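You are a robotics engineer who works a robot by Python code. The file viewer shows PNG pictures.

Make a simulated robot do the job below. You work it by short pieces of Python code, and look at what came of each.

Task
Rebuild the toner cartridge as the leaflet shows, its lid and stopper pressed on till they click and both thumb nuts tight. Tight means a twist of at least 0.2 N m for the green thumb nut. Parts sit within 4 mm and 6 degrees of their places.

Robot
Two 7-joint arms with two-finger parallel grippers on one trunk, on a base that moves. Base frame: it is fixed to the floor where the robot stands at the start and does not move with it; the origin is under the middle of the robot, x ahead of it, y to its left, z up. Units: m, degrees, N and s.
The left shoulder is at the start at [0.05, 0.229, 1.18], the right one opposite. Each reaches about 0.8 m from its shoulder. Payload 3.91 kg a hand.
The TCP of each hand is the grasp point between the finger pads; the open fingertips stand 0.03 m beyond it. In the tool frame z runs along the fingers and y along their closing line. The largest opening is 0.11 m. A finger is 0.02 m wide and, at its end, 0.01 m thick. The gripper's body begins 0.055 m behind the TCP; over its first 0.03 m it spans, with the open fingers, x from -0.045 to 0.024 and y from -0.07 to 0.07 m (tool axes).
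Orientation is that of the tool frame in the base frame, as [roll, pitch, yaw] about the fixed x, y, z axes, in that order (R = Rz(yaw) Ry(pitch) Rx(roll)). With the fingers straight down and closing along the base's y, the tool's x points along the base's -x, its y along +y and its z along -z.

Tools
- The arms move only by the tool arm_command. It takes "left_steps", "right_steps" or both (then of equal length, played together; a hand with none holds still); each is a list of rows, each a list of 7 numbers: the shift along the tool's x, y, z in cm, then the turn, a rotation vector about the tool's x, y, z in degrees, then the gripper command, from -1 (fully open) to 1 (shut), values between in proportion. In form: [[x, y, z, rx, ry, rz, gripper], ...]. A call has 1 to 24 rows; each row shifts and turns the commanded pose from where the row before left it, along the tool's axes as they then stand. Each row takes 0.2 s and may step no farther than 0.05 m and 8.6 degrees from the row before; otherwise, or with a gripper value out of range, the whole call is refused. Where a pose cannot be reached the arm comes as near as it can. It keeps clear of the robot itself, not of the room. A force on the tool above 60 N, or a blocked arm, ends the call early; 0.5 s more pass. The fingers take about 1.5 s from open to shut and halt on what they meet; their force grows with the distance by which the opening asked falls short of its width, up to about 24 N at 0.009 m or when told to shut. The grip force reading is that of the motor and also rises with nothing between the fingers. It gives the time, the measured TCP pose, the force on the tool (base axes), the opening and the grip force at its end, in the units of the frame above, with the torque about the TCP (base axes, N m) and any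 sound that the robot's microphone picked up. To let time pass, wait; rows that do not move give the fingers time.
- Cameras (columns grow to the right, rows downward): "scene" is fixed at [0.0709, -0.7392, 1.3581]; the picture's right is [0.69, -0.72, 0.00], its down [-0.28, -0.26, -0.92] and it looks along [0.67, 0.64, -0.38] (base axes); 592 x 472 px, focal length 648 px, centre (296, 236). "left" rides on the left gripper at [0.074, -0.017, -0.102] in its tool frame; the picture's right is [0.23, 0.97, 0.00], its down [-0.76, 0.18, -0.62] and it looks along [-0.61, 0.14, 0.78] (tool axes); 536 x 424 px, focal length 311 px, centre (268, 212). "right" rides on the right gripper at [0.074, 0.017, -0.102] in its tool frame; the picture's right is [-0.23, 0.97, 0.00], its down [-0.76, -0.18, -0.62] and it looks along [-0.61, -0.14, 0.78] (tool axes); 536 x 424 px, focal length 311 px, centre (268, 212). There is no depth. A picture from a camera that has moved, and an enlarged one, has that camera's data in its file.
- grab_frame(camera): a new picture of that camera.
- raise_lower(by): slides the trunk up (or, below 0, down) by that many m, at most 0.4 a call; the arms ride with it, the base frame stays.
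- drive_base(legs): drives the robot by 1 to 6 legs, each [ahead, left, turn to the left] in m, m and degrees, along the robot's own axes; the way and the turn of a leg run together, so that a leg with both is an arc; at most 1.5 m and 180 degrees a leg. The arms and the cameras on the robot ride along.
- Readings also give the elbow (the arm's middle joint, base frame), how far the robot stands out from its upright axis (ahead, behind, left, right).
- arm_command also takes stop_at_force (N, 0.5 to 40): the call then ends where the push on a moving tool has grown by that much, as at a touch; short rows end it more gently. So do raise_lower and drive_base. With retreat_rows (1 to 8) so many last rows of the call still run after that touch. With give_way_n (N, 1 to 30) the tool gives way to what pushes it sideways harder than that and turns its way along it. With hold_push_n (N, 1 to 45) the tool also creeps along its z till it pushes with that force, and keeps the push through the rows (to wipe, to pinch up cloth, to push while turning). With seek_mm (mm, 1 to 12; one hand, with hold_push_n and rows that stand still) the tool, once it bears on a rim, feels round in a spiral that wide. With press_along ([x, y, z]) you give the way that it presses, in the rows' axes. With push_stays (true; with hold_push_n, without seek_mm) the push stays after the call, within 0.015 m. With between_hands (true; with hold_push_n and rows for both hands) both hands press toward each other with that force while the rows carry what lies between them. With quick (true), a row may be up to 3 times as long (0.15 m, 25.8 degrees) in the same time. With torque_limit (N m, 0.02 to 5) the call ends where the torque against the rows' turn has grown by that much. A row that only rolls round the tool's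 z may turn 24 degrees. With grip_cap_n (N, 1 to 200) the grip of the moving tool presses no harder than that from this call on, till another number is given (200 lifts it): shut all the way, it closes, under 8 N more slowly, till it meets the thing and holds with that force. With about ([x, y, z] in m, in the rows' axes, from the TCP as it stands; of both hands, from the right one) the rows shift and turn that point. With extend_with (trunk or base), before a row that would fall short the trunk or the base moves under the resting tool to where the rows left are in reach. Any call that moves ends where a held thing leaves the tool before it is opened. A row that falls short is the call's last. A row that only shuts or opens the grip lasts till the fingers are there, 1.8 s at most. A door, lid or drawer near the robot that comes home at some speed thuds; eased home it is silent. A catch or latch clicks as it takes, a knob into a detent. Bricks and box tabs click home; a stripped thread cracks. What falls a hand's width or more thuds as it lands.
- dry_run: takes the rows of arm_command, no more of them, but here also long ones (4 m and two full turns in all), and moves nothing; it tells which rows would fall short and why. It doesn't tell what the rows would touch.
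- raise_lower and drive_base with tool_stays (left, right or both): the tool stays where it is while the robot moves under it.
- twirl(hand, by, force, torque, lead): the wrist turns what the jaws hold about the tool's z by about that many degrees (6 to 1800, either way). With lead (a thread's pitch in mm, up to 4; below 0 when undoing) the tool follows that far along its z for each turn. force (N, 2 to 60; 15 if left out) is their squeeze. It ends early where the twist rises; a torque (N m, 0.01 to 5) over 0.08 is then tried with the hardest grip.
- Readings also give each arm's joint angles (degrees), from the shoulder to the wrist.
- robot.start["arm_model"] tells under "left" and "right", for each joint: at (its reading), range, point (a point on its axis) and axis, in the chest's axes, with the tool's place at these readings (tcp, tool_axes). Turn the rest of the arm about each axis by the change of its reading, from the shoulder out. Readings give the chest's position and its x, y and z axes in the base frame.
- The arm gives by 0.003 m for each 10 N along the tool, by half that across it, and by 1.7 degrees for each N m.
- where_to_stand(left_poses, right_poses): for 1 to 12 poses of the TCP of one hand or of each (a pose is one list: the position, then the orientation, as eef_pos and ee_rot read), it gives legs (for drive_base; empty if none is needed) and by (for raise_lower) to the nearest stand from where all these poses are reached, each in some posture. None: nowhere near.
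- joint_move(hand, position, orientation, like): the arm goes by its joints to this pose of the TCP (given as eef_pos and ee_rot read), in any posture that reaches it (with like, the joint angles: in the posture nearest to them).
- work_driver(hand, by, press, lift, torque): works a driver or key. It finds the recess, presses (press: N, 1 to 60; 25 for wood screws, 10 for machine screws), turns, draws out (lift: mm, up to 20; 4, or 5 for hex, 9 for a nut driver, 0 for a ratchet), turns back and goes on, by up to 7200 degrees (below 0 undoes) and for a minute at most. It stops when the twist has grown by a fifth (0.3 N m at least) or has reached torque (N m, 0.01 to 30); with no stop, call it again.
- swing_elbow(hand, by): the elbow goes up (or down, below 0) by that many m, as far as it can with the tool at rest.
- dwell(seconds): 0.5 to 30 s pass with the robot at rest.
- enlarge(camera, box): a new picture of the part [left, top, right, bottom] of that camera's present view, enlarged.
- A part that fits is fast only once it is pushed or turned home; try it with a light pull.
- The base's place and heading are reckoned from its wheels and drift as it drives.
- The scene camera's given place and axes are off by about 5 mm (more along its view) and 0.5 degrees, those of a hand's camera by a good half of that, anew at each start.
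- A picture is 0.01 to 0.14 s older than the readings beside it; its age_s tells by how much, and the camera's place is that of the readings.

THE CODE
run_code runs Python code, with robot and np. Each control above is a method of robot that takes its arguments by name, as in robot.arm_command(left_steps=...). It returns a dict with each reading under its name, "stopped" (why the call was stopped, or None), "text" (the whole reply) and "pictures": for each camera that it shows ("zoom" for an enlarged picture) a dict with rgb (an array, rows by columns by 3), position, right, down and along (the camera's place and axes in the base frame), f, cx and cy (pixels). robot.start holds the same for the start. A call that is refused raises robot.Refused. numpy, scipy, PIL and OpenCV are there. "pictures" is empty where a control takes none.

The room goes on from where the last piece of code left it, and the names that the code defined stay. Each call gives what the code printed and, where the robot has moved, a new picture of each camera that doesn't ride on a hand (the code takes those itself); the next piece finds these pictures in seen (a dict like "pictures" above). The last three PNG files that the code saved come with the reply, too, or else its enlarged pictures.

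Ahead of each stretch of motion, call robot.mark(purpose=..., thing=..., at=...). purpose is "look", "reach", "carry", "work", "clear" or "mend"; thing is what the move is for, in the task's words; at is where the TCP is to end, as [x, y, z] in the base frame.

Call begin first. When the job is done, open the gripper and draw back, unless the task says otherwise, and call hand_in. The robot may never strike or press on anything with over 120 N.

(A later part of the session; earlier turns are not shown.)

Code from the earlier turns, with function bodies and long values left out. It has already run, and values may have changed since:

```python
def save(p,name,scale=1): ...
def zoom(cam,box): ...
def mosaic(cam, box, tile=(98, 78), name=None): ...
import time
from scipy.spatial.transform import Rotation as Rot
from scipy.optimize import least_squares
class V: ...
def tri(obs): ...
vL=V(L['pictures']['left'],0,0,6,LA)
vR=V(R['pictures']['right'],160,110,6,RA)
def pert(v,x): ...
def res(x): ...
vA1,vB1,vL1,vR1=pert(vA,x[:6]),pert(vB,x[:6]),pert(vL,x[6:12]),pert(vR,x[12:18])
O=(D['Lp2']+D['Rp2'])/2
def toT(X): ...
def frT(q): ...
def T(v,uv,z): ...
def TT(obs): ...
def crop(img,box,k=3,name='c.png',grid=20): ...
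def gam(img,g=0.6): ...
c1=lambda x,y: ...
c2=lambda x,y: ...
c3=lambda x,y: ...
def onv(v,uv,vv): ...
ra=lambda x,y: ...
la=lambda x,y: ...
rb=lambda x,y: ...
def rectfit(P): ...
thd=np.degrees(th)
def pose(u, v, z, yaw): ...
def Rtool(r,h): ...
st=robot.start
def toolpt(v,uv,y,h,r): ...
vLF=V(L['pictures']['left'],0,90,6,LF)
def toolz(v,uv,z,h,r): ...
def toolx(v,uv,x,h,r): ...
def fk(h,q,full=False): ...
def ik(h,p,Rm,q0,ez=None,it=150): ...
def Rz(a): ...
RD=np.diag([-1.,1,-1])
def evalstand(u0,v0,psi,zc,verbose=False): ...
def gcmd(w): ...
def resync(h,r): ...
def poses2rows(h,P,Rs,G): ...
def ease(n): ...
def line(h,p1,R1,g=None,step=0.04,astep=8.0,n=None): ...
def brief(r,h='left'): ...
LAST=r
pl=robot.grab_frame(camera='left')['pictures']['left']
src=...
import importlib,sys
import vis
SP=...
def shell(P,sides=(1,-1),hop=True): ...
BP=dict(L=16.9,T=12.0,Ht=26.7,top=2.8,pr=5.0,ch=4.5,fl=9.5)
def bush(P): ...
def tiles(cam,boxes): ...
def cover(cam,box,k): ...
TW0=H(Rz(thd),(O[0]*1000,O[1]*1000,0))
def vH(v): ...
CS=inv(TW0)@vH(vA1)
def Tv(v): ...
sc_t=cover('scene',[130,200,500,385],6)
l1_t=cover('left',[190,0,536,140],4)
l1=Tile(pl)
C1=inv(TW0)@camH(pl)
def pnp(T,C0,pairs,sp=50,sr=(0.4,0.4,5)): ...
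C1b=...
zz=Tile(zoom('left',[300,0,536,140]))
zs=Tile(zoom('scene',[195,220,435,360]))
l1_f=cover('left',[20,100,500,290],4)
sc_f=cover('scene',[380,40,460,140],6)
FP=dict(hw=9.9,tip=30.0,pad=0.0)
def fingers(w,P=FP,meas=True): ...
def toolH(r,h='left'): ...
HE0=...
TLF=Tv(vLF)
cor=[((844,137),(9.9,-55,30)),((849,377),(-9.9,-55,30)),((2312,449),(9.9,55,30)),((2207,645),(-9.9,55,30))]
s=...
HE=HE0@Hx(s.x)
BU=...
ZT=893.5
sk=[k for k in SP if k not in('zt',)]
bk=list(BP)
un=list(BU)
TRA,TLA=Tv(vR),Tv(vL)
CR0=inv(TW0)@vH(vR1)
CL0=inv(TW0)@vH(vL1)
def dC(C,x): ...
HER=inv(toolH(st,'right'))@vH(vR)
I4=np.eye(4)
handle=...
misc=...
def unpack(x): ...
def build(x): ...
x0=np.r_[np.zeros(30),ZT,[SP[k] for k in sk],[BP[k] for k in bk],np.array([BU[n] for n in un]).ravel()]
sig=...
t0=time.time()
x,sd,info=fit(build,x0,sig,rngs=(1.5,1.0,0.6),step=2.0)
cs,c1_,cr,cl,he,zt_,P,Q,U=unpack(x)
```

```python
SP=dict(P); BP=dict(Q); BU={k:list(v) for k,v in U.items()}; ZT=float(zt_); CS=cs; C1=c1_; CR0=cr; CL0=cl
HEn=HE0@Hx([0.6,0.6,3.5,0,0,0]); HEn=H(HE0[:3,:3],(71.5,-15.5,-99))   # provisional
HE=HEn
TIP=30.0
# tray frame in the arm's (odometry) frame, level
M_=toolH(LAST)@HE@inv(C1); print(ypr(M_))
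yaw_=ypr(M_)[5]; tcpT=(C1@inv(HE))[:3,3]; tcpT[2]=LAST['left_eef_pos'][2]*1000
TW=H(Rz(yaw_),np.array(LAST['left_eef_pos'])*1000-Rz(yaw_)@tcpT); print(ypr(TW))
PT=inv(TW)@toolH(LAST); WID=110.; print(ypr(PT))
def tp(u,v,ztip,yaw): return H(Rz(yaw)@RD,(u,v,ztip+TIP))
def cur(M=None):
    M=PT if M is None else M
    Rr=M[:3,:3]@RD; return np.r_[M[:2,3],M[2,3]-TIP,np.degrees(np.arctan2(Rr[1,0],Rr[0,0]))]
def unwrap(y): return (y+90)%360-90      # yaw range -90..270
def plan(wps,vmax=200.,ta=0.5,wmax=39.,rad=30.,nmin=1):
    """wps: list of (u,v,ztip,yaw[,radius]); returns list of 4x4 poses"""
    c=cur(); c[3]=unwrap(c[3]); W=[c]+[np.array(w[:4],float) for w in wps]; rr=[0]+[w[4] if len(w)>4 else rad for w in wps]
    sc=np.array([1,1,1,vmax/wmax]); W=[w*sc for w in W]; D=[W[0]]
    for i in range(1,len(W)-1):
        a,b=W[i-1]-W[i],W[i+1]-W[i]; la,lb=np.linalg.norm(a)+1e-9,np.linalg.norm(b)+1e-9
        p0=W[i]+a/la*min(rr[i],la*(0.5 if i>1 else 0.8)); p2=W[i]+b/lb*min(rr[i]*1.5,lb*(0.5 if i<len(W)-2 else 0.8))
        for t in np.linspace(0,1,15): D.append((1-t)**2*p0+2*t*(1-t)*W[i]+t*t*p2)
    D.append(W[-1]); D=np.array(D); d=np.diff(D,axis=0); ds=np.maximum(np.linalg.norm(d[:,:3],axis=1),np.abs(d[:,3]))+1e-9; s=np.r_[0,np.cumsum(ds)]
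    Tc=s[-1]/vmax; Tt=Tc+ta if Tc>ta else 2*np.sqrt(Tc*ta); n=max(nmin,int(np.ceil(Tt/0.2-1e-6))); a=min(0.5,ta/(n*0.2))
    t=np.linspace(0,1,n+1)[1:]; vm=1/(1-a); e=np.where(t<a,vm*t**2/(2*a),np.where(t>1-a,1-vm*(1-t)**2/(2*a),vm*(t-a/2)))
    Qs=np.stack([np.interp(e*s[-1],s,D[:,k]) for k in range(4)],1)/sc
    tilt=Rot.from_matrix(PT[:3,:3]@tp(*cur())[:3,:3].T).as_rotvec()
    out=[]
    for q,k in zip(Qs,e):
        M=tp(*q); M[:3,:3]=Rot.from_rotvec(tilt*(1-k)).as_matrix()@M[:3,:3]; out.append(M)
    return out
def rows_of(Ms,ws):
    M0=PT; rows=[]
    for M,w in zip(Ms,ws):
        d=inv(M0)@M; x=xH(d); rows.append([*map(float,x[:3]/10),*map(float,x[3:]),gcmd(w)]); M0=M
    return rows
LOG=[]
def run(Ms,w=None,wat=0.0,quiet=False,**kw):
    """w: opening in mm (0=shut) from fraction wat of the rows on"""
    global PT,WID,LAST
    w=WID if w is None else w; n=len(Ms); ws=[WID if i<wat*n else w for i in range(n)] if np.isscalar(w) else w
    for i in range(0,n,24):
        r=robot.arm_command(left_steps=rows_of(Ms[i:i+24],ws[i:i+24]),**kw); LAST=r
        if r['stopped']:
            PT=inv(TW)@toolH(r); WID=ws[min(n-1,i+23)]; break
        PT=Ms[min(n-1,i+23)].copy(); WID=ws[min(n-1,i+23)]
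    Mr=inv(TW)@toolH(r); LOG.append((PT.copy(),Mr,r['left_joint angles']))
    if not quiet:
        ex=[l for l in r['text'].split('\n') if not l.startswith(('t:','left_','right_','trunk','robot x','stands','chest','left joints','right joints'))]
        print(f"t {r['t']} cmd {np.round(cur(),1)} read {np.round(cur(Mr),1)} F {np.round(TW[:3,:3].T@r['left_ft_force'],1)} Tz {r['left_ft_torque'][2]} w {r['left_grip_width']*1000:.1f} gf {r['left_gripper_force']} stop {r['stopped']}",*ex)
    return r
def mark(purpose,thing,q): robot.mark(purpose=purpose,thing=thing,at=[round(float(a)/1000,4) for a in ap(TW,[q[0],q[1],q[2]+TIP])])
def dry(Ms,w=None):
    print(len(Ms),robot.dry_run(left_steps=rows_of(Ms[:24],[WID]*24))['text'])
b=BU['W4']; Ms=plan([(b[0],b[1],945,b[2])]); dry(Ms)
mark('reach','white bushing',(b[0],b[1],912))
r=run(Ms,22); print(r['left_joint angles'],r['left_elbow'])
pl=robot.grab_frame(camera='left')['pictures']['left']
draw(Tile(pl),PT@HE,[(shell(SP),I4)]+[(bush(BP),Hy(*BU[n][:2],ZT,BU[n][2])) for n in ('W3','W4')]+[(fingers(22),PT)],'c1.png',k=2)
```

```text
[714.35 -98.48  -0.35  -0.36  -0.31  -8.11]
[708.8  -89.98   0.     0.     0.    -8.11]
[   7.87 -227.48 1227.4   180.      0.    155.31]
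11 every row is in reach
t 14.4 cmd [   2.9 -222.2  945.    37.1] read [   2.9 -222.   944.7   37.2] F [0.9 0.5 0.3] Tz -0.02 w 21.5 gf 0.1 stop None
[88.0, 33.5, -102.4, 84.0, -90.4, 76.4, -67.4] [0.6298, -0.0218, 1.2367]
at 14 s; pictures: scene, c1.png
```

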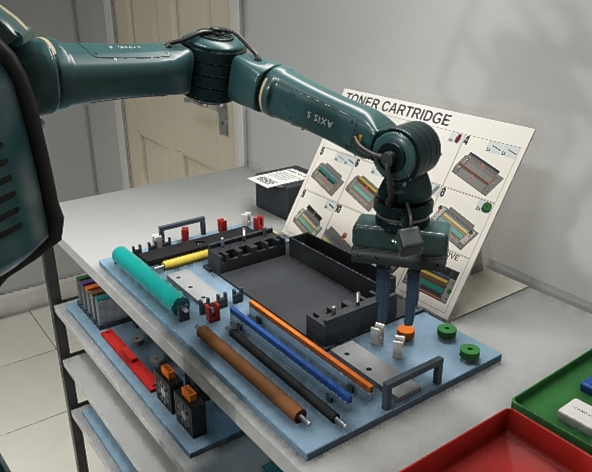

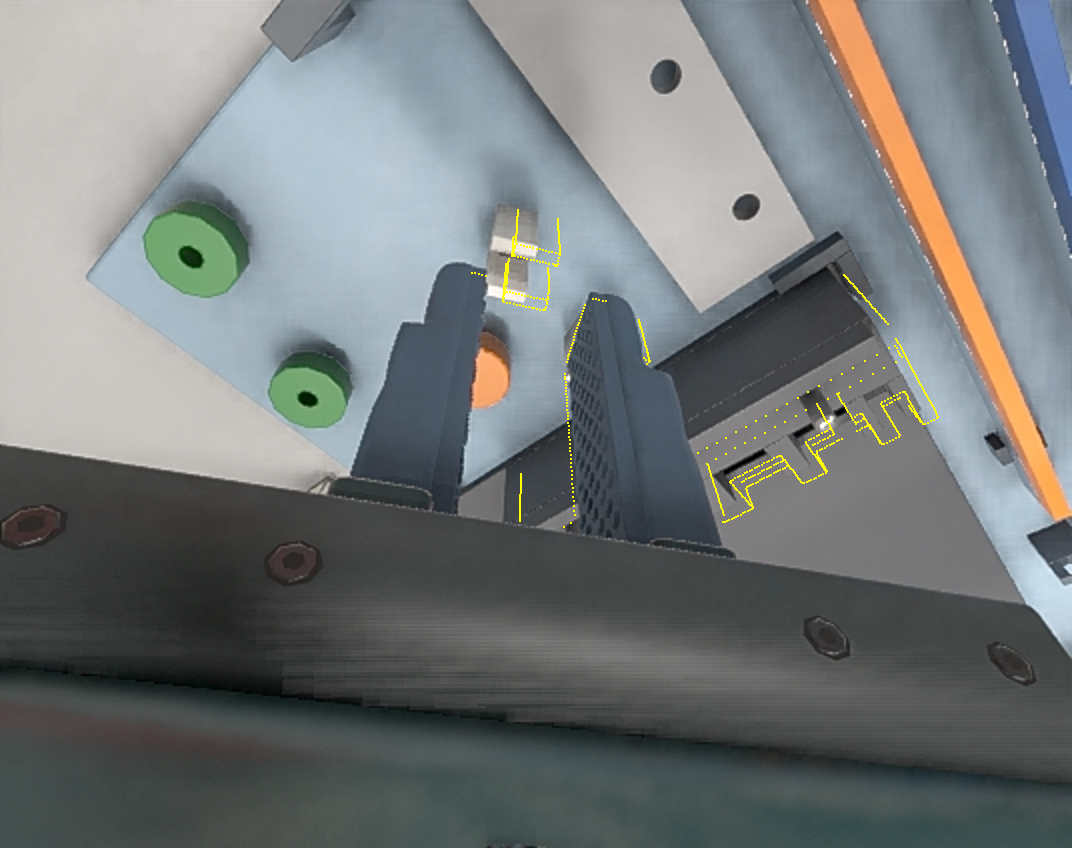

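```python
l2=Tile(pl); l2_t=cover('left',[60,0,480,280],4); sc_f2=cover('scene',[365,255,430,345],6); PT2=PT.copy(); R2=LAST
C2=pnp(l2,PT@HE,[((665/2,76/2),(-54.3,-229.9,902.5)),((746/2,207/2),(-54.2,-188.4,902.5)),((190/2,257/2),(72.9,-278.5,908.5)),((307/2,398/2),(88.2,-226.7,908.5)),((827/2,421/2),(-41.5,-145,947.7)),((87/2,277/2),(115.3,-296.3,893.5)),((702/2,311/2),(-27.5,-167.9,902.3))])
PL=dict(L=125.4,W=37.2,T=8.8,hx=10.5,hr=3.7,hp=41.5)
def plate(P):   # origin: middle hole at the bottom face; x along the plate; body on +y
    l,w,t,hx=P['L']/2,P['W'],P['T'],P['hx']
    return shape(boxedges((-l,-hx,0),(l,w-hx,t),'tv'),[((-l,-hx,0),(l,w-hx,t))],circs=[((k*P['hp'],0,t),P['hr'],2) for k in (-1,0,1)])
PLP={'P2':[-54.3,-230.0,-90.],'P1':[-127.8,97.2,-90.]}
def fingers_s(w,P):  # edges seen from the side as well
    sh=fingers(w,P); hw,tip=P['hw'],P['tip']
    for s in (1,-1):
        y=s*(w/2+P['pad']); sh['edges']+=[((hw,y,tip-2),(hw,y,-20)),((-hw,y+s*1,tip),(-hw,y+s*5,tip))]
    return sh
ob=[(shell(SP),I4),(plate(PL),Hy(*PLP['P2'][:2],ZT,-90))]
draw(sc_f2[0],CS,[(fingers_s(21.5,FP),C2@inv(HE))],'c1.png',k=2)
draw(sc_f[1],CS,[(fingers_s(110,FP),C1@inv(HE))],'c2.png',k=2)
draw(Tile(zoom('left',[200,100,350,218])),HE,[(fingers_s(21.5,FP),I4)],'c3.png',k=2)
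```

```text
[-2.26  5.5   1.4   0.06  0.26  0.02] [ 0.3 -0.4 -0.1 -0.8  0.8 -0.4  0.4  0.3  0.1  1.1 -0.3  0.3 -1.2 -0. ]
at 14 s; pictures: c1.png, c2.png, c3.png
```

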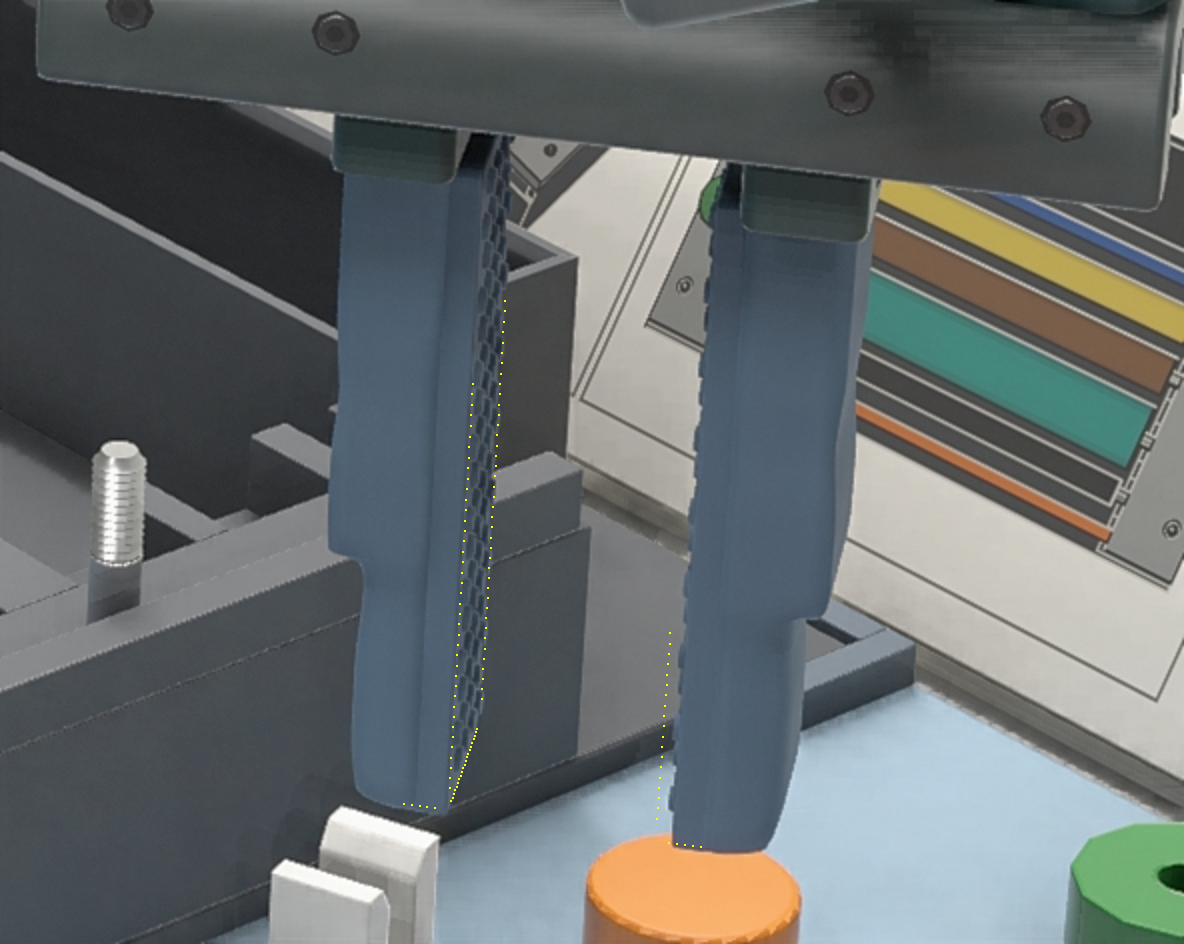

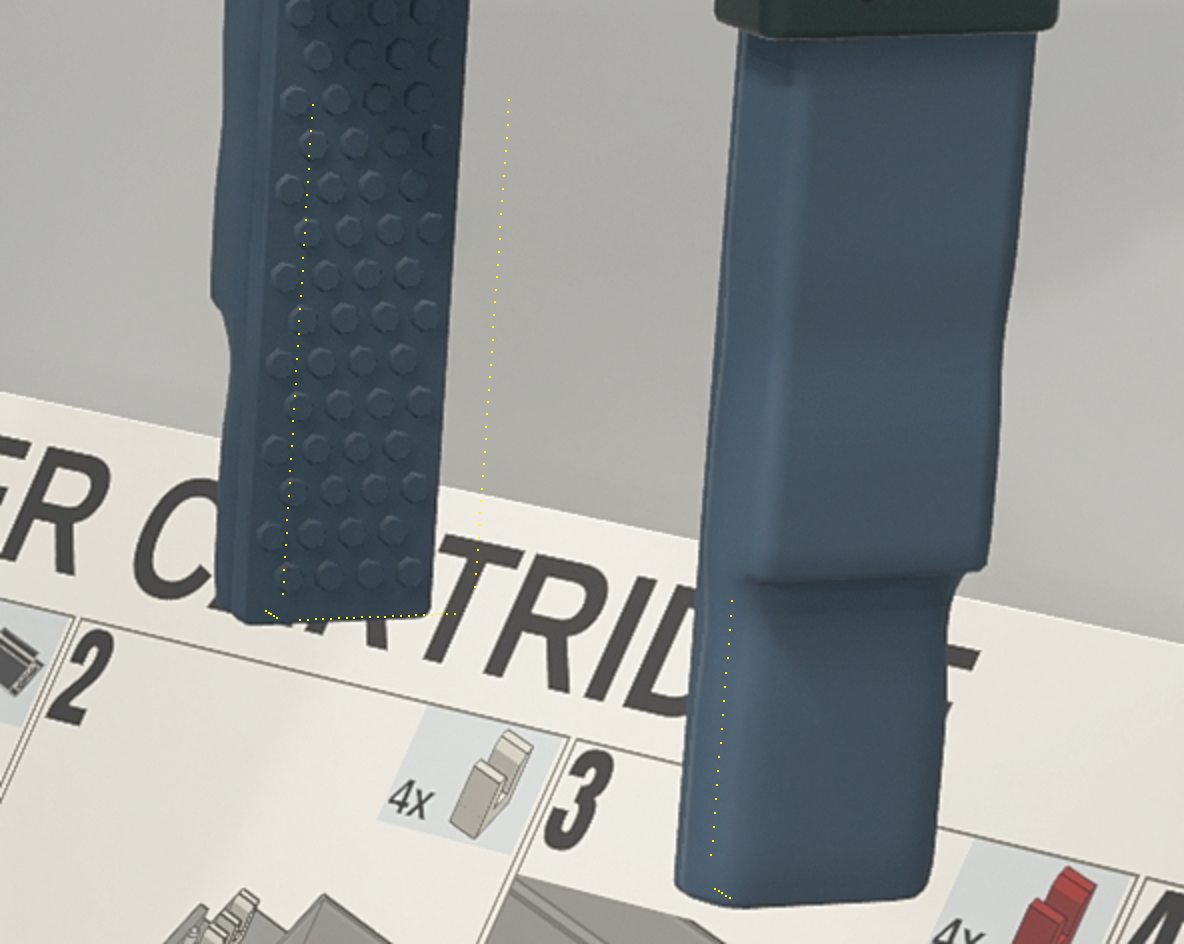

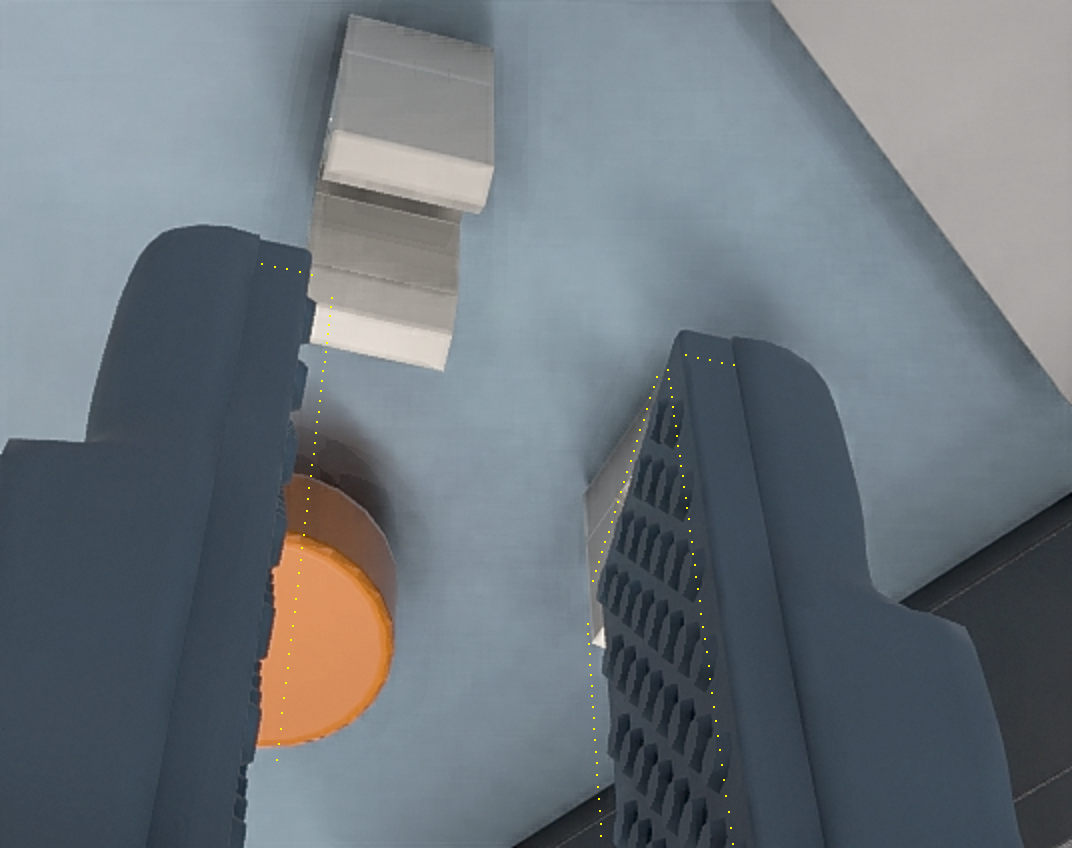

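```python
zt3=Tile(zoom('left',[200,100,350,218]))
PT1=H(Rz(155.31-180)@RD,(7.87,-227.48,1227.4))
def unpack2(x):
    P=dict(SP); P.update(zip(sk,x[28:28+len(sk)])); i=28+len(sk); Q=dict(zip(bk,x[i:i+len(bk)])); i+=len(bk); Lp=dict(zip(PL,x[i:i+len(PL)])); i+=len(PL)
    return dC(CS,x[0:6]),dC(C1,x[6:12]),dC(C2,x[12:18]),HE@Hx(x[18:24]),x[24],x[25],x[26],x[27],P,Q,Lp,x[i:i+9].reshape(3,3),dC(CR0,x[i+9:i+15])
def build(x):
    cs,c1_,c2_,he,pad,hw,seam,zt_,P,Q,Lp,U,cr=unpack2(x); b=bush(Q); oc=[(handle,I4),(misc,I4)]
    ob=[('shell',shell(P),I4),('W3',b,Hy(*U[0,:2],zt_,U[0,2])),('W4',b,Hy(*U[1,:2],zt_,U[1,2])),('P2',plate(Lp),Hy(*U[2,:2],zt_,U[2,2]))]
    return [(sc_t+sc_p,cs,ob,oc+[(fingers(22),c2_@inv(he))]),(l1_t,c1_,ob,oc+[(fingers(108),c1_@inv(he))]),(l2_t,c2_,ob,oc+[(fingers(20),c2_@inv(he))]),([TRA],cr,ob,oc+[(fingers(108),cr@inv(HER))])]
sc_p=cover('scene',[325,335,425,405],6)
def extra(x):
    cs,c1_,c2_,he,pad,hw,seam,zt_,P,Q,Lp,U,cr=unpack2(x); r=[]
    def pp(T,C,X,uv,s): r.append((T.px(nrm(C,np.array(X,float)))-uv)/s)
    for T,w,k,L_ in ((TLF,110,1,[(-1,(844,137),(792,123),(849,377)),(1,(2312,449),(2352,457),(2207,645))]),(zt3,22,.5,[(-1,(311,251),(260,238),None),(1,(681,330),(734,338),(597,590))])):
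        for s_,a,b_,c in L_:
            y=s_*(w/2+pad); pp(T,he,(hw,y,30),np.array(a)*k,2.5*k); pp(T,he,(hw,y+s_*seam,30),np.array(b_)*k,3*k)
            if c: pp(T,he,(-hw,y,30),np.array(c)*k,5*k)
    t1,t2=c1_@inv(he),c2_@inv(he)
    for X,uv in (((hw,11+pad,30),(448,812)),((-hw,11+pad,30),(478,730)),((hw,-11-pad,30),(674,847))): pp(sc_f2[0],cs,ap(t2,X),np.array(uv)/2,1.5)
    for X,uv in (((hw,55+pad,30),(250,624)),((-hw,55+pad,30),(431,615))): pp(sc_f[1],cs,ap(t1,X),np.array(uv)/2,2.)
    d=xH(inv(inv(PT1)@PT2)@inv(t1)@t2); r+=[d[:3]/1.0,d[3:]/0.2,t1[:2,2]/np.radians(0.15),t2[:2,2]/np.radians(0.2)]
    return np.concatenate(r)
x0=np.r_[np.zeros(24),0.7,9.7,3,ZT,[SP[k] for k in sk],[BP[k] for k in bk],list(PL.values()),BU['W3'],BU['W4'],PLP['P2'],np.zeros(6)]
sig=np.r_[[3,3,3,.3,.3,.3],[4,4,3,.5,.5,.5],[2,2,2,.5,.5,.5],[3,3,3,.3,.3,.3],1,1,1,1,np.full(len(sk),0.5),np.full(len(bk),0.5),np.full(len(PL),1.),np.tile([1.5,1.5,2],3),[3,3,3,.3,.3,.3]]
t0=time.time(); x,sd,info=fit(build,x0,sig,rngs=(1.5,1.0,0.6),step=2.0,extra=extra); print(time.time()-t0)
cs,c1_,c2_,he,pad,hw,seam,zt_,P,Q,Lp,U,cr=unpack2(x)
print(x[:28].round(2),sd[:28].round(2)); rd=lambda P:{k:round(float(v),2) for k,v in P.items()}; print(rd(P),rd(Q),rd(Lp),U,info,xH(he),sep='\n'); print(extra(x).round(1))
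print(cur(c1_@inv(he)),cur(c2_@inv(he)),ypr(c1_@inv(he)),ypr(c2_@inv(he)))
draw(zt3,c2_,[(fingers_s(22,dict(hw=hw,tip=30,pad=pad)),c2_@inv(he)),(bush(Q),Hy(*U[1,:2],zt_,U[1,2]))],'c1.png',k=2)
```

```text
11.291423797607422
[ -0.46  -0.95   0.21   0.02   0.     0.01  -1.33   0.49  -1.24  -0.07  -0.23  -0.01  -0.41  -0.62  -0.95   0.08  -0.16   0.01   0.06   1.29   2.76
   0.03   0.     0.18   0.66   9.65   3.4  893.46] [0.86 0.75 0.68 0.03 0.03 0.03 0.5  0.63 0.47 0.08 0.07 0.03 0.35 0.39 0.26 0.09 0.1  0.05 0.31 0.28 0.28 0.1  0.11 0.08 0.09 0.11 0.12 0.41]
{'a': 64.04, 'vi': 115.47, 'vw': 118.85, 'vm': 131.64, 'vo': 155.88, 'zt': 930.0, 'zf': 899.55, 'zw': 920.23, 'zs': 915.99, 'vr': 150.45, 'ar': 61.97, 'zr': 938.02, 'p1': -38.43, 'p2': -12.73, 'p3': 15.89, 'p4': 38.6, 'pw': 17.74, 's1': -56.19, 's2': 56.43, 'sw': 6.9, 'vp': 145.12, 'up': 41.44, 'rp': 2.95, 'zp': 947.7, 'zq': 955.0, 'h0': 67.27, 'h1': 105.31, 'hv': 109.43, 'hz': 934.01, 'hw': 1.85}
{'L': 16.88, 'T': 11.86, 'Ht': 26.65, 'top': 3.22, 'pr': 5.03, 'ch': 3.51, 'fl': 9.5}
{'L': 124.91, 'W': 37.46, 'T': 8.89, 'hx': 10.89, 'hr': 3.67, 'hp': 41.64}
[[   3.0597 -182.5885   20.5058]
 [   3.0924 -222.2976   37.1906]
 [ -54.0487 -230.2252  -90.2169]]
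[{'shell': (1042, 0.1), 'W3': (74, 0.11), 'W4': (75, 0.04), 'P2': (155, 0.03)}, {'shell': (483, 0.11), 'W3': (28, 0.04), 'W4': (28, 0.04), 'P2': (33, 0.02)}, {'shell': (216, 0.09), 'W3': (5, 0.27), 'W4': (67, 0.05), 'P2': (114, 0.04)}, {'shell': (407, 0.09), 'W3': (76, 0.06), 'W4': (74, 0.12), 'P2': (188, 0.05)}]
[ 68.8542 -14.8141 -97.6486 -32.5658 -25.7229  73.9121]
[-1.1 -0.5 -0.4  0.7 -0.3  0.3  0.1  0.2  0.   0.4  0.3 -0.   1.2 -0.1 -0.3  0.4 -0.5 -0.5 -0.8  0.6  0.8 -1.7 -1.   1.6 -0.7 -0.6 -1.1  0.8 -0.4
 -0.6  1.1 -0.5 -0.4  1.6 -2.5  0.5 -0.1 -0.1 -0.5  1.1  0.1  0.5]
[   4.3059 -226.6802 1196.8038  -24.5552] [  -1.611  -219.2251  946.906    37.2293] [   4.31 -226.68 1226.8   179.88   -0.13  155.44] [  -1.61 -219.23  976.91  179.93    0.07 -142.77]
at 14 s; pictures: c1.png
```

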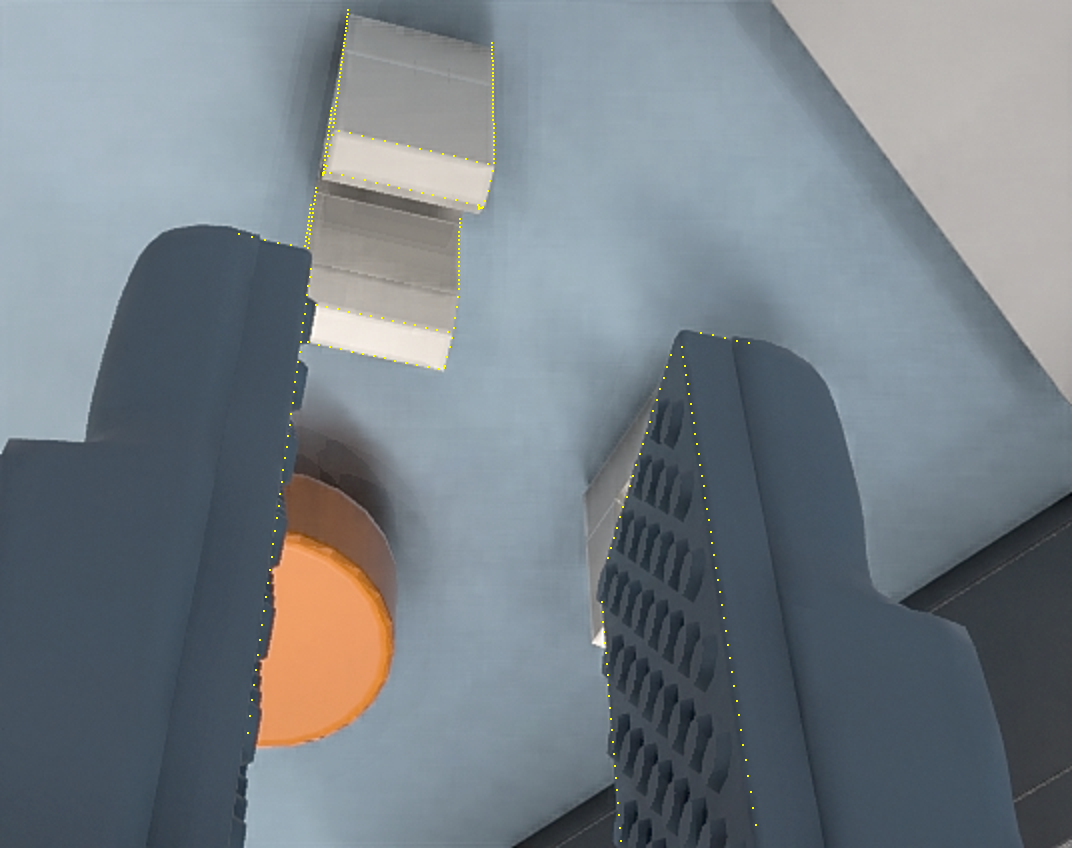

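```python
SP=dict(P); BP=dict(Q); PL=dict(Lp); ZT=float(zt_); CS=cs; HE=he; FP=dict(hw=9.7,tip=30.,pad=0.66)
BU['W3']=list(U[0]); BU['W4']=list(U[1]); PLP['P2']=list(U[2])
SH=shell(SP); BS=bush(BP)
CAL=[]
def believe(M,yaw=True):
    """take the seen tool position (and yaw) as the commanded pose's true place"""
    global PT,TW
    c=cur(M); c0=cur(); N=H(Rz((c[3]-c0[3]) if yaw else 0)@PT[:3,:3],M[:3,3])
    CAL.append((TW@PT,M.copy(),toolH(LAST)))
    TW=TW@PT@inv(N); PT=N
believe(c2_@inv(he)); print(ypr(TW),cur())
b=BU['W4']; GZ=ZT+BP['Ht']-6.6
r=run(plan([(b[0],b[1],928,b[2],6),(b[0],b[1],GZ,b[2])],vmax=50),stop_at_force=4)
if not r['stopped']:
    r=run([PT],0,grip_cap_n=15)
def snap(name='c1.png',box=(180,70,380,228),objs=None,k=2):
    T_=Tile(zoom('left',list(box))); draw(T_,PT@HE,objs or [],name,k=k,occ=[(fingers(max(WID,LAST['left_grip_width']*1000),FP,False),PT)]); return T_
snap(objs=[(BS,Hy(b[0],b[1],ZT,b[2]))])
```

```text
[713.44 -93.7   -1.91   0.     0.    -8.27] [  -1.611  -219.2251  946.906    37.2293]
t 16.3 cmd [   3.1 -222.3  913.5   37.2] read [   5.7 -222.   914.5   37.3] F [ 0.3 -0.9 -0.6] Tz 0.03 w 21.5 gf 0.0 stop None
t 17.3 cmd [   3.1 -222.3  913.5   37.2] read [   5.7 -222.1  914.5   37.3] F [ 0.9 -0.1 -0.5] Tz -0.01 w 11.4 gf 14.4 stop None
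at 17 s; pictures: scene, c1.png
```

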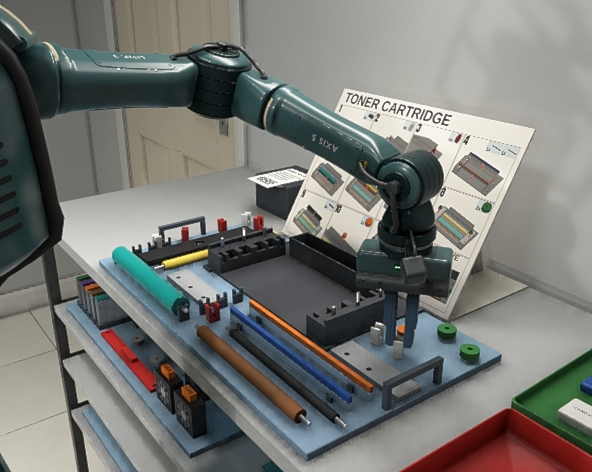

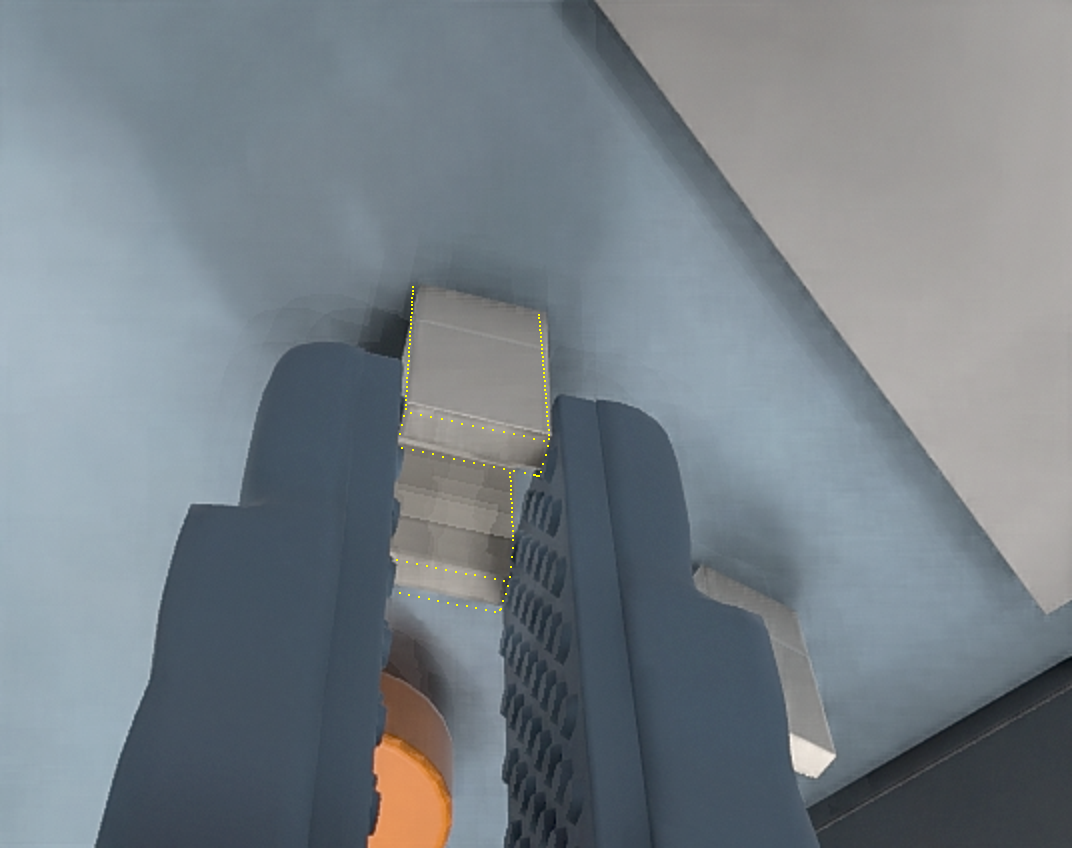

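```python
VP=(SP['vw']+SP['vm'])/2; PU=[SP[k] for k in ('p1','p2','p3','p4')]
STAT={'shell':(SH,I4),'P2':(plate(PL),Hy(*PLP['P2'][:2],ZT,PLP['P2'][2]))}   # things used to locate the camera
OCC={'handle':(handle,I4),'misc':(misc,I4)}
for n in BU: STAT[n]=(BS,Hy(BU[n][0],BU[n][1],ZT,BU[n][2]))
def wnow(): return LAST['left_grip_width']*1000 if LAST['left_gripper_force']>2 else WID
SHOTS=[]
def look(held=None,free=(),box=(60,20,480,290),k=4,rngs=(2.5,1.5,0.8,0.5),hs=(1,0.4,1,1,2,1),scene=None,name='c1.png',sbox=(180,70,380,228),use=True,fs=(1.5,1.5,0.3,0.1,0.1,3),skip=(),ps=2.0):
    """held: (shape, pose in tool frame). free: names in STAT whose pose is refitted."""
    global HELD
    Ts=cover('left',box,k); St=cover('scene',scene,6) if scene else None; fg=fingers(wnow()-0.6,FP,False); P0=PT.copy(); nf=len(free)
    def un(x):
        Tm=H(Rot.from_rotvec(x[3:6],degrees=True).as_matrix()@P0[:3,:3],P0[:3,3]+x[:3])
        ob=[(n,sh,M@Hx(x[12+6*free.index(n):18+6*free.index(n)]) if n in free else M) for n,(sh,M) in STAT.items() if n not in skip]
        hm=held[1]@Hx(x[6:12]) if held else None
        if held: ob.append(('held',held[0],Tm@hm))
        return Tm,ob,hm
    def build(x):
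        Tm,ob,hm=un(x); oc=list(OCC.values())+[(fg,Tm)]
        return [(Ts,Tm@HE,ob,oc)]+([(St,dC(CS,np.r_[x[-3:],0,0,0]),ob,oc)] if St else [])
    sig=np.r_[ps,ps,ps,.15,.15,.3,hs,np.tile(fs,nf),1,1,1]
    x,sd,info=fit(build,np.zeros(len(sig)),sig,rngs=rngs,step=1.5)
    Tm,ob,hm=un(x); SHOTS.append((Ts,Tm@HE,[o for o in ob],fg,Tm))
    print('tool',np.round(cur(Tm),2),'d',x[:6].round(2),'sd',sd[:3].round(2),[{k_:v for k_,v in i.items() if v[0]} for i in info])
    for n,sh,M in ob:
        if n in free: print(n,ypr(M)); STAT[n]=(sh,M) if use else STAT[n]
    if held: print('held',ypr(Tm@hm),'d',x[6:12].round(2),'sd',sd[6:12].round(2))
    if name: draw(Tile(zoom('left',list(sbox))),Tm@HE,[(a,b) for _,a,b in ob],name,k=1.6,occ=list(OCC.values())+[(fg,Tm)])
    if use:
        believe(Tm)
        if held: HELD=(held[0],inv(PT)@Tm@hm)
    return Tm,hm
def toolfor(goal,pt=(0,0,0)):
    """level tool pose (u,v,ztip,yaw) that brings the held thing's point pt and yaw to goal (u,v,z,yaw)"""
    c=cur(); Mo=PT@HELD[1]; dy=(goal[3]-ypr(Mo)[5]+180)%360-180; off=Rz(dy)@(ap(Mo,pt)-c[:3])
    return np.r_[np.array(goal[:3])-off,unwrap(c[3]+dy)]
def take(n):
    global HELD
    sh,M=STAT.pop(n); HELD=(sh,inv(PT)@M)
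take('W4'); look(HELD,name=None,rngs=(1.2,0.8,0.5))
g=toolfor((PU[3],VP,934,0)); c=cur(); print(g)
mark('carry','white bushing',(g[0],g[1],931))
r=run(plan([(c[0],c[1],990,c[3],35),(g[0],g[1],990,g[3],25),g]))
Tm,hm=look(HELD)
```

```text
tool [   3.88 -221.99  913.41   37.11] d [ 0.79  0.31 -0.11  0.08 -0.12 -0.08] sd [0.1  0.13 0.19] [{'shell': (162, 0.09), 'P2': (116, 0.04), 'W3': (20, 0.04), 'held': (72, 0.09)}]
held [   3.17 -222.28  893.38    0.56    0.21   36.97] d [-0.87  0.21  0.03  0.57  0.35 -0.15] sd [0.59 0.2  0.69 0.5  0.93 0.54]
[ 39.3475 125.0479 954.0248   0.1425]
t 20.5 cmd [ 39.3 125.  954.    0.1] read [ 39.  125.8 955.1   0.1] F [-0.4 -0.2 -0.1] Tz -0.05 w 11.4 gf 13.3 stop None
tool [ 38.04 122.86 955.17   0.23] d [-1.31 -2.19  1.15 -0.13  0.01  0.09] sd [0.09 0.06 0.16] [{'shell': (319, 0.09), 'R2': (1, 0.14), 'W2': (111, 0.08), 'R3': (110, 0.09), 'held': (69, 0.05)}]
held [ 36.95 123.03 935.29   0.77   0.71   0.07] d [-0.34  0.09  0.14  0.34  0.49 -0.03] sd [0.56 0.19 0.66 0.47 0.91 0.52]
at 20 s; pictures: scene, c1.png
```

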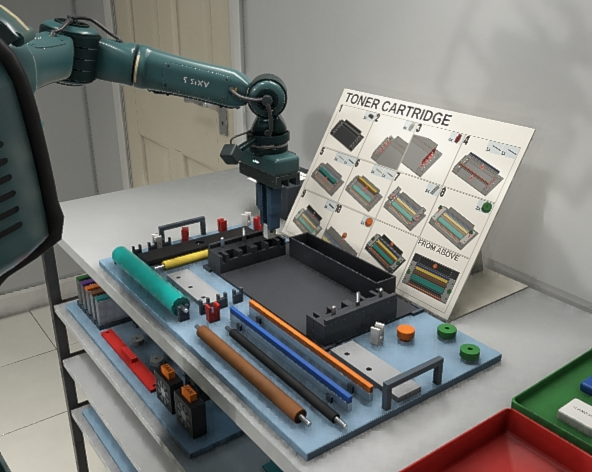

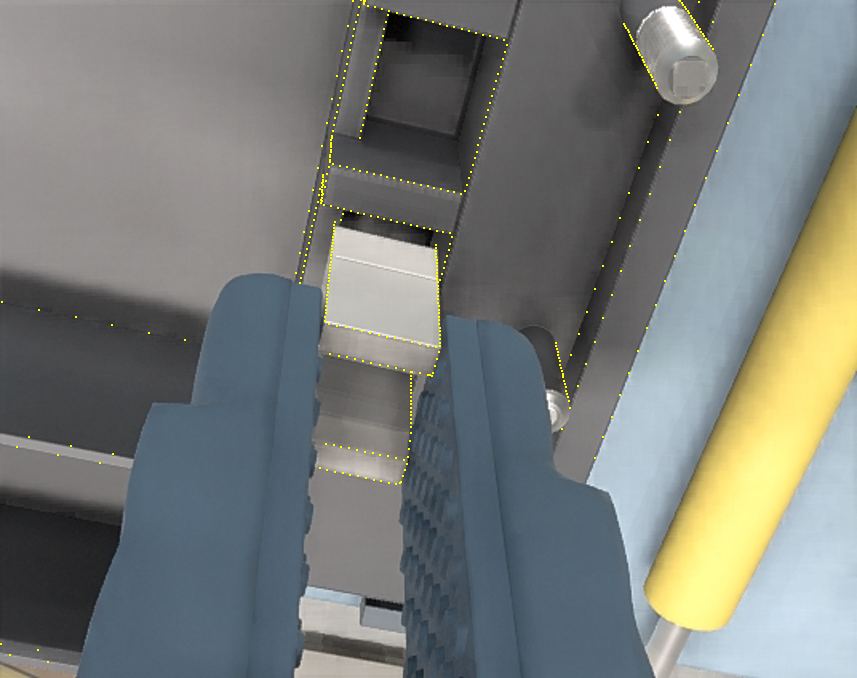

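```python
def bush(P):
    l,t,h=P['L']/2,P['T']/2,P['Ht']; E=[];B=[((-l,-t,1.2),(l,t,P['fl']))]
    for s in (1,-1):
        a,b,c=s*l,s*(l-P['top']),s*(l-P['pr'])
        E+=boxedges((a,-t,0),(b,t,h),'t'); B+=[((a,-t,1.2),(b,t,h)),((a,-t,1.2),(c,t,h-P['ch']))]
        E+=[((a,-t,P['fl']),(a,t,P['fl']))][:0]
        for k in (1,-1): E+=[((a,k*t,2.5),(a,k*t,h)),((c,k*t,P['fl']),(c,k*t,h-P['ch'])),((c,k*t,h-P['ch']),(b,k*t,h))]
    return shape(E,B)
def sbox(X,h=22):
    u,v=nrm(CS,np.array(X,float))*648.4+[296,236]; return [u-2*h,v-1.5*h,u+2*h,v+1.5*h]
HELD=(BS,H(np.round(HELD[1][:3,:3]),HELD[1][:3,3]))
print(xH(HELD[1]))
Tm,hm=look(HELD,scene=sbox((38,125,935)),hs=(1,0.4,0.4,0.5,0.7,0.5),rngs=(1.2,0.8,0.5),name=None)
Ts=Tile(zoom('scene',sbox((38,125,935))))
draw(Ts,CS,[(SH,I4),(BS,PT@HELD[1]),(fingers_s(11.4,FP),PT)],'c1.png',k=2)
```

```text
[  1.09     0.1721  49.8837  -0.     180.      -0.    ]
tool [ 38.03 122.85 955.18   0.23] d [-0.01 -0.01  0.01 -0.13  0.    0.  ] sd [0.08 0.05 0.14] [{'shell': (319, 0.09), 'R2': (1, 0.14), 'W2': (111, 0.08), 'R3': (110, 0.09), 'held': (72, 0.09)}, {'shell': (630, 0.12), 'R2': (49, 0.16), 'W2': (102, 0.14), 'R3': (59, 0.14), 'held': (58, 0.04)}]
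held [ 37.07 122.9  935.27   0.3    0.44   0.3 ] d [ 0.13 -0.   -0.03  0.43  0.44  0.07] sd [0.16 0.14 0.2  0.37 0.42 0.36]
at 20 s; pictures: c1.png
```

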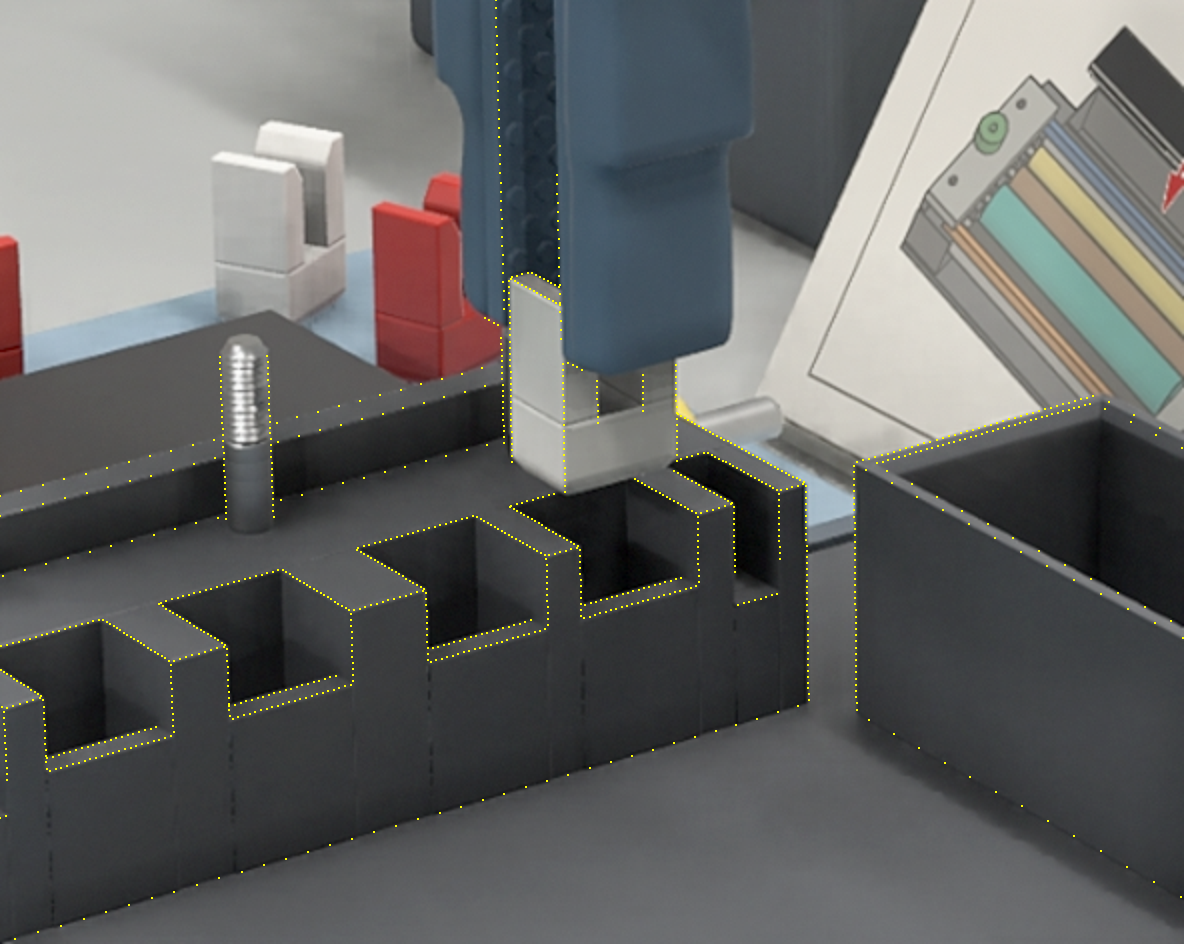

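```python
g=toolfor((PU[3],VP,932.5,0)); g2=toolfor((PU[3],VP,910.8,0)); print(g,g2)
r=run(plan([(*g,1.5),g2],vmax=18,ta=0.3),stop_at_force=4)
Tm,hm=look(HELD,scene=sbox((38,125,935)),hs=(0.7,0.4,1,0.7,1,0.5),rngs=(1.5,0.8,0.5),use=False)
```

```text
[ 39.5663 125.1853 952.4105  -0.0682] [ 39.5663 125.1853 930.7105  -0.0682]
t 22.9 cmd [ 41.  126.4 931.9  -0.3] read [ 41.  126.4 931.9  -0.3] F [ 0.2 -0.6  0.2] Tz 0.02 w 11.4 gf 14.1 stop stopped in row 9 (left hand): the force on the tool changed by as much as was asked; the commanded pose now lies on the row's line, as far along as the tool got stopped in row 9 (left hand): the force on the tool changed by as much as was asked; the commanded pose now lies on the row's line, as far along as the tool got
tool [ 39.49 125.06 931.35  -0.26] d [-1.47 -1.34 -0.5   0.04 -0.03  0.06] sd [0.07 0.06 0.14] [{'shell': (291, 0.1), 'W2': (66, 0.08), 'R3': (109, 0.09), 'held': (49, 0.06)}, {'shell': (578, 0.12), 'R2': (49, 0.18), 'W2': (102, 0.15), 'R3': (41, 0.15), 'held': (28, 0.03)}]
held [ 38.47 125.03 911.52   0.31   0.62  -0.23] d [-0.09  0.05  0.08  0.17  0.21 -0.04] sd [0.24 0.2  0.25 0.5  0.6  0.39]
at 23 s; pictures: scene, c1.png
```

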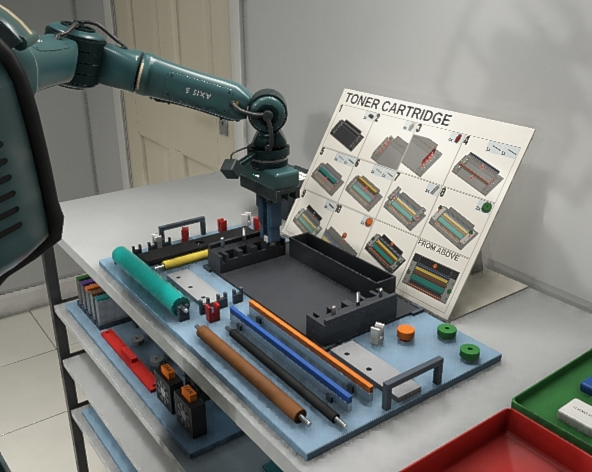

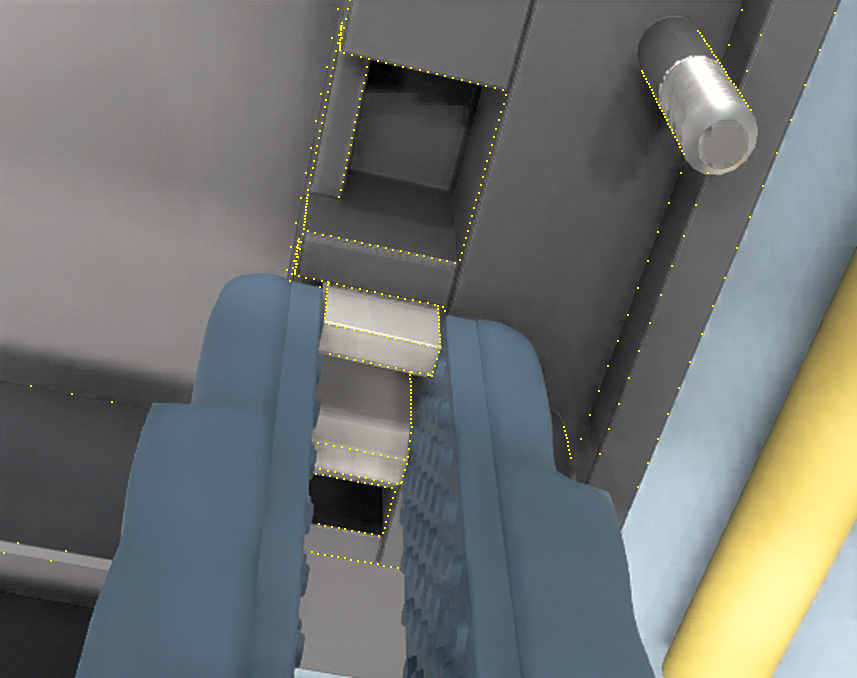

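```python
believe(Tm)
def run(Ms,w=None,wat=0.0,quiet=False,**kw):
    global PT,WID,LAST
    w=WID if w is None else w; n=len(Ms); ws=[WID if i<wat*n else w for i in range(n)] if np.isscalar(w) else list(w)
    for i in range(0,n,24):
        r=robot.arm_command(left_steps=rows_of(Ms[i:i+24],ws[i:i+24]),**kw); LAST=r; Mr=inv(TW)@toolH(r)
        if r['stopped']:
            import re
            m=re.search(r'row (\d+)',r['stopped']); j=i+int(m.group(1))-1 if m else min(n-1,i+23)
            seq=[PT]+list(Ms[i:j+1]); best=None
            for a,b in zip(seq[:-1],seq[1:]):
                d=xH(inv(a)@b)
                for t in np.linspace(0,1,21):
                    M=a@Hx(d*t); e=xH(inv(M)@Mr); e=np.linalg.norm(e[:3])+2*np.linalg.norm(e[3:])
                    if best is None or e<best[0]: best=(e,M)
            PT=best[1] if best[0]<4.5 else Mr; WID=ws[j]; break
        PT=Ms[min(n-1,i+23)].copy(); WID=ws[min(n-1,i+23)]
    LOG.append((PT.copy(),Mr,r['left_joint angles']))
    if not quiet:
        ex=[l for l in r['text'].split('\n') if not l.startswith(('t:','left_','right_','trunk','robot x','stands','chest','left joints','right joints'))]
        print(f"t {r['t']} cmd {np.round(cur(),1)} read {np.round(cur(Mr),1)} F {np.round(TW[:3,:3].T@r['left_ft_force'],1)} Tz {r['left_ft_torque'][2]} w {r['left_grip_width']*1000:.1f} gf {r['left_gripper_force']}",*ex)
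    return r
def shifted(d,M=None):
    M=(PT if M is None else M).copy(); M[:3,3]+=d; return M
def letgo(n,w,shift=(0,0,0),thing='white bushing'):
    global HELD
    STAT[n]=(HELD[0],PT@HELD[1]); HELD=None; c=cur(); mark('clear',thing,(c[0],c[1],975))
    return run([shifted(shift)]*2,w)
def goto(q,w,thing,zt=978,purpose='reach',r1=20,r2=20,at=None,wz=956,via=()):
    c=cur(); c[3]=unwrap(c[3]); mark(purpose,thing,at if at is not None else q)
    Ms=plan([(c[0],c[1],zt,c[3],r1),*via,(q[0],q[1],zt,q[3],r2),q])
    ws=[]; up=False
    for M in Ms:
        up=up or cur(M)[2]>wz; ws.append(w if up else WID)
    return run(Ms,ws)
def pos(n):
    y=ypr(STAT[n][1]); return np.array([y[0],y[1],y[2],y[5]])
letgo('W4',15,(0,-1.0,0))
b=pos('W3'); goto((b[0],b[1],943,b[3]),20,'white bushing',at=(b[0],b[1],GZ))
look(free=['W3'])
```

```text
t 23.5 cmd [ 39.5 124.1 931.4  -0.3] read [ 39.4 125.  931.4  -0.3] F [-0.1  1.6 -0. ] Tz 0.02 w 14.6 gf 0.2
t 26.4 cmd [   3.1 -182.6  943.    20.5] read [   1.7 -183.9  941.9   20.8] F [-0.6 -0.4 -1. ] Tz 0.01 w 19.4 gf 0.0
tool [   2.93 -181.91  941.12   20.59] d [-0.13  0.68 -1.88  0.15 -0.15  0.08] sd [0.1  0.1  0.14] [{'shell': (360, 0.09), 'P2': (51, 0.15), 'W3': (114, 0.04)}]
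W3 [   2.97 -183.14  893.51    0.01   -0.     20.94]
at 26 s; pictures: scene, c1.png
```

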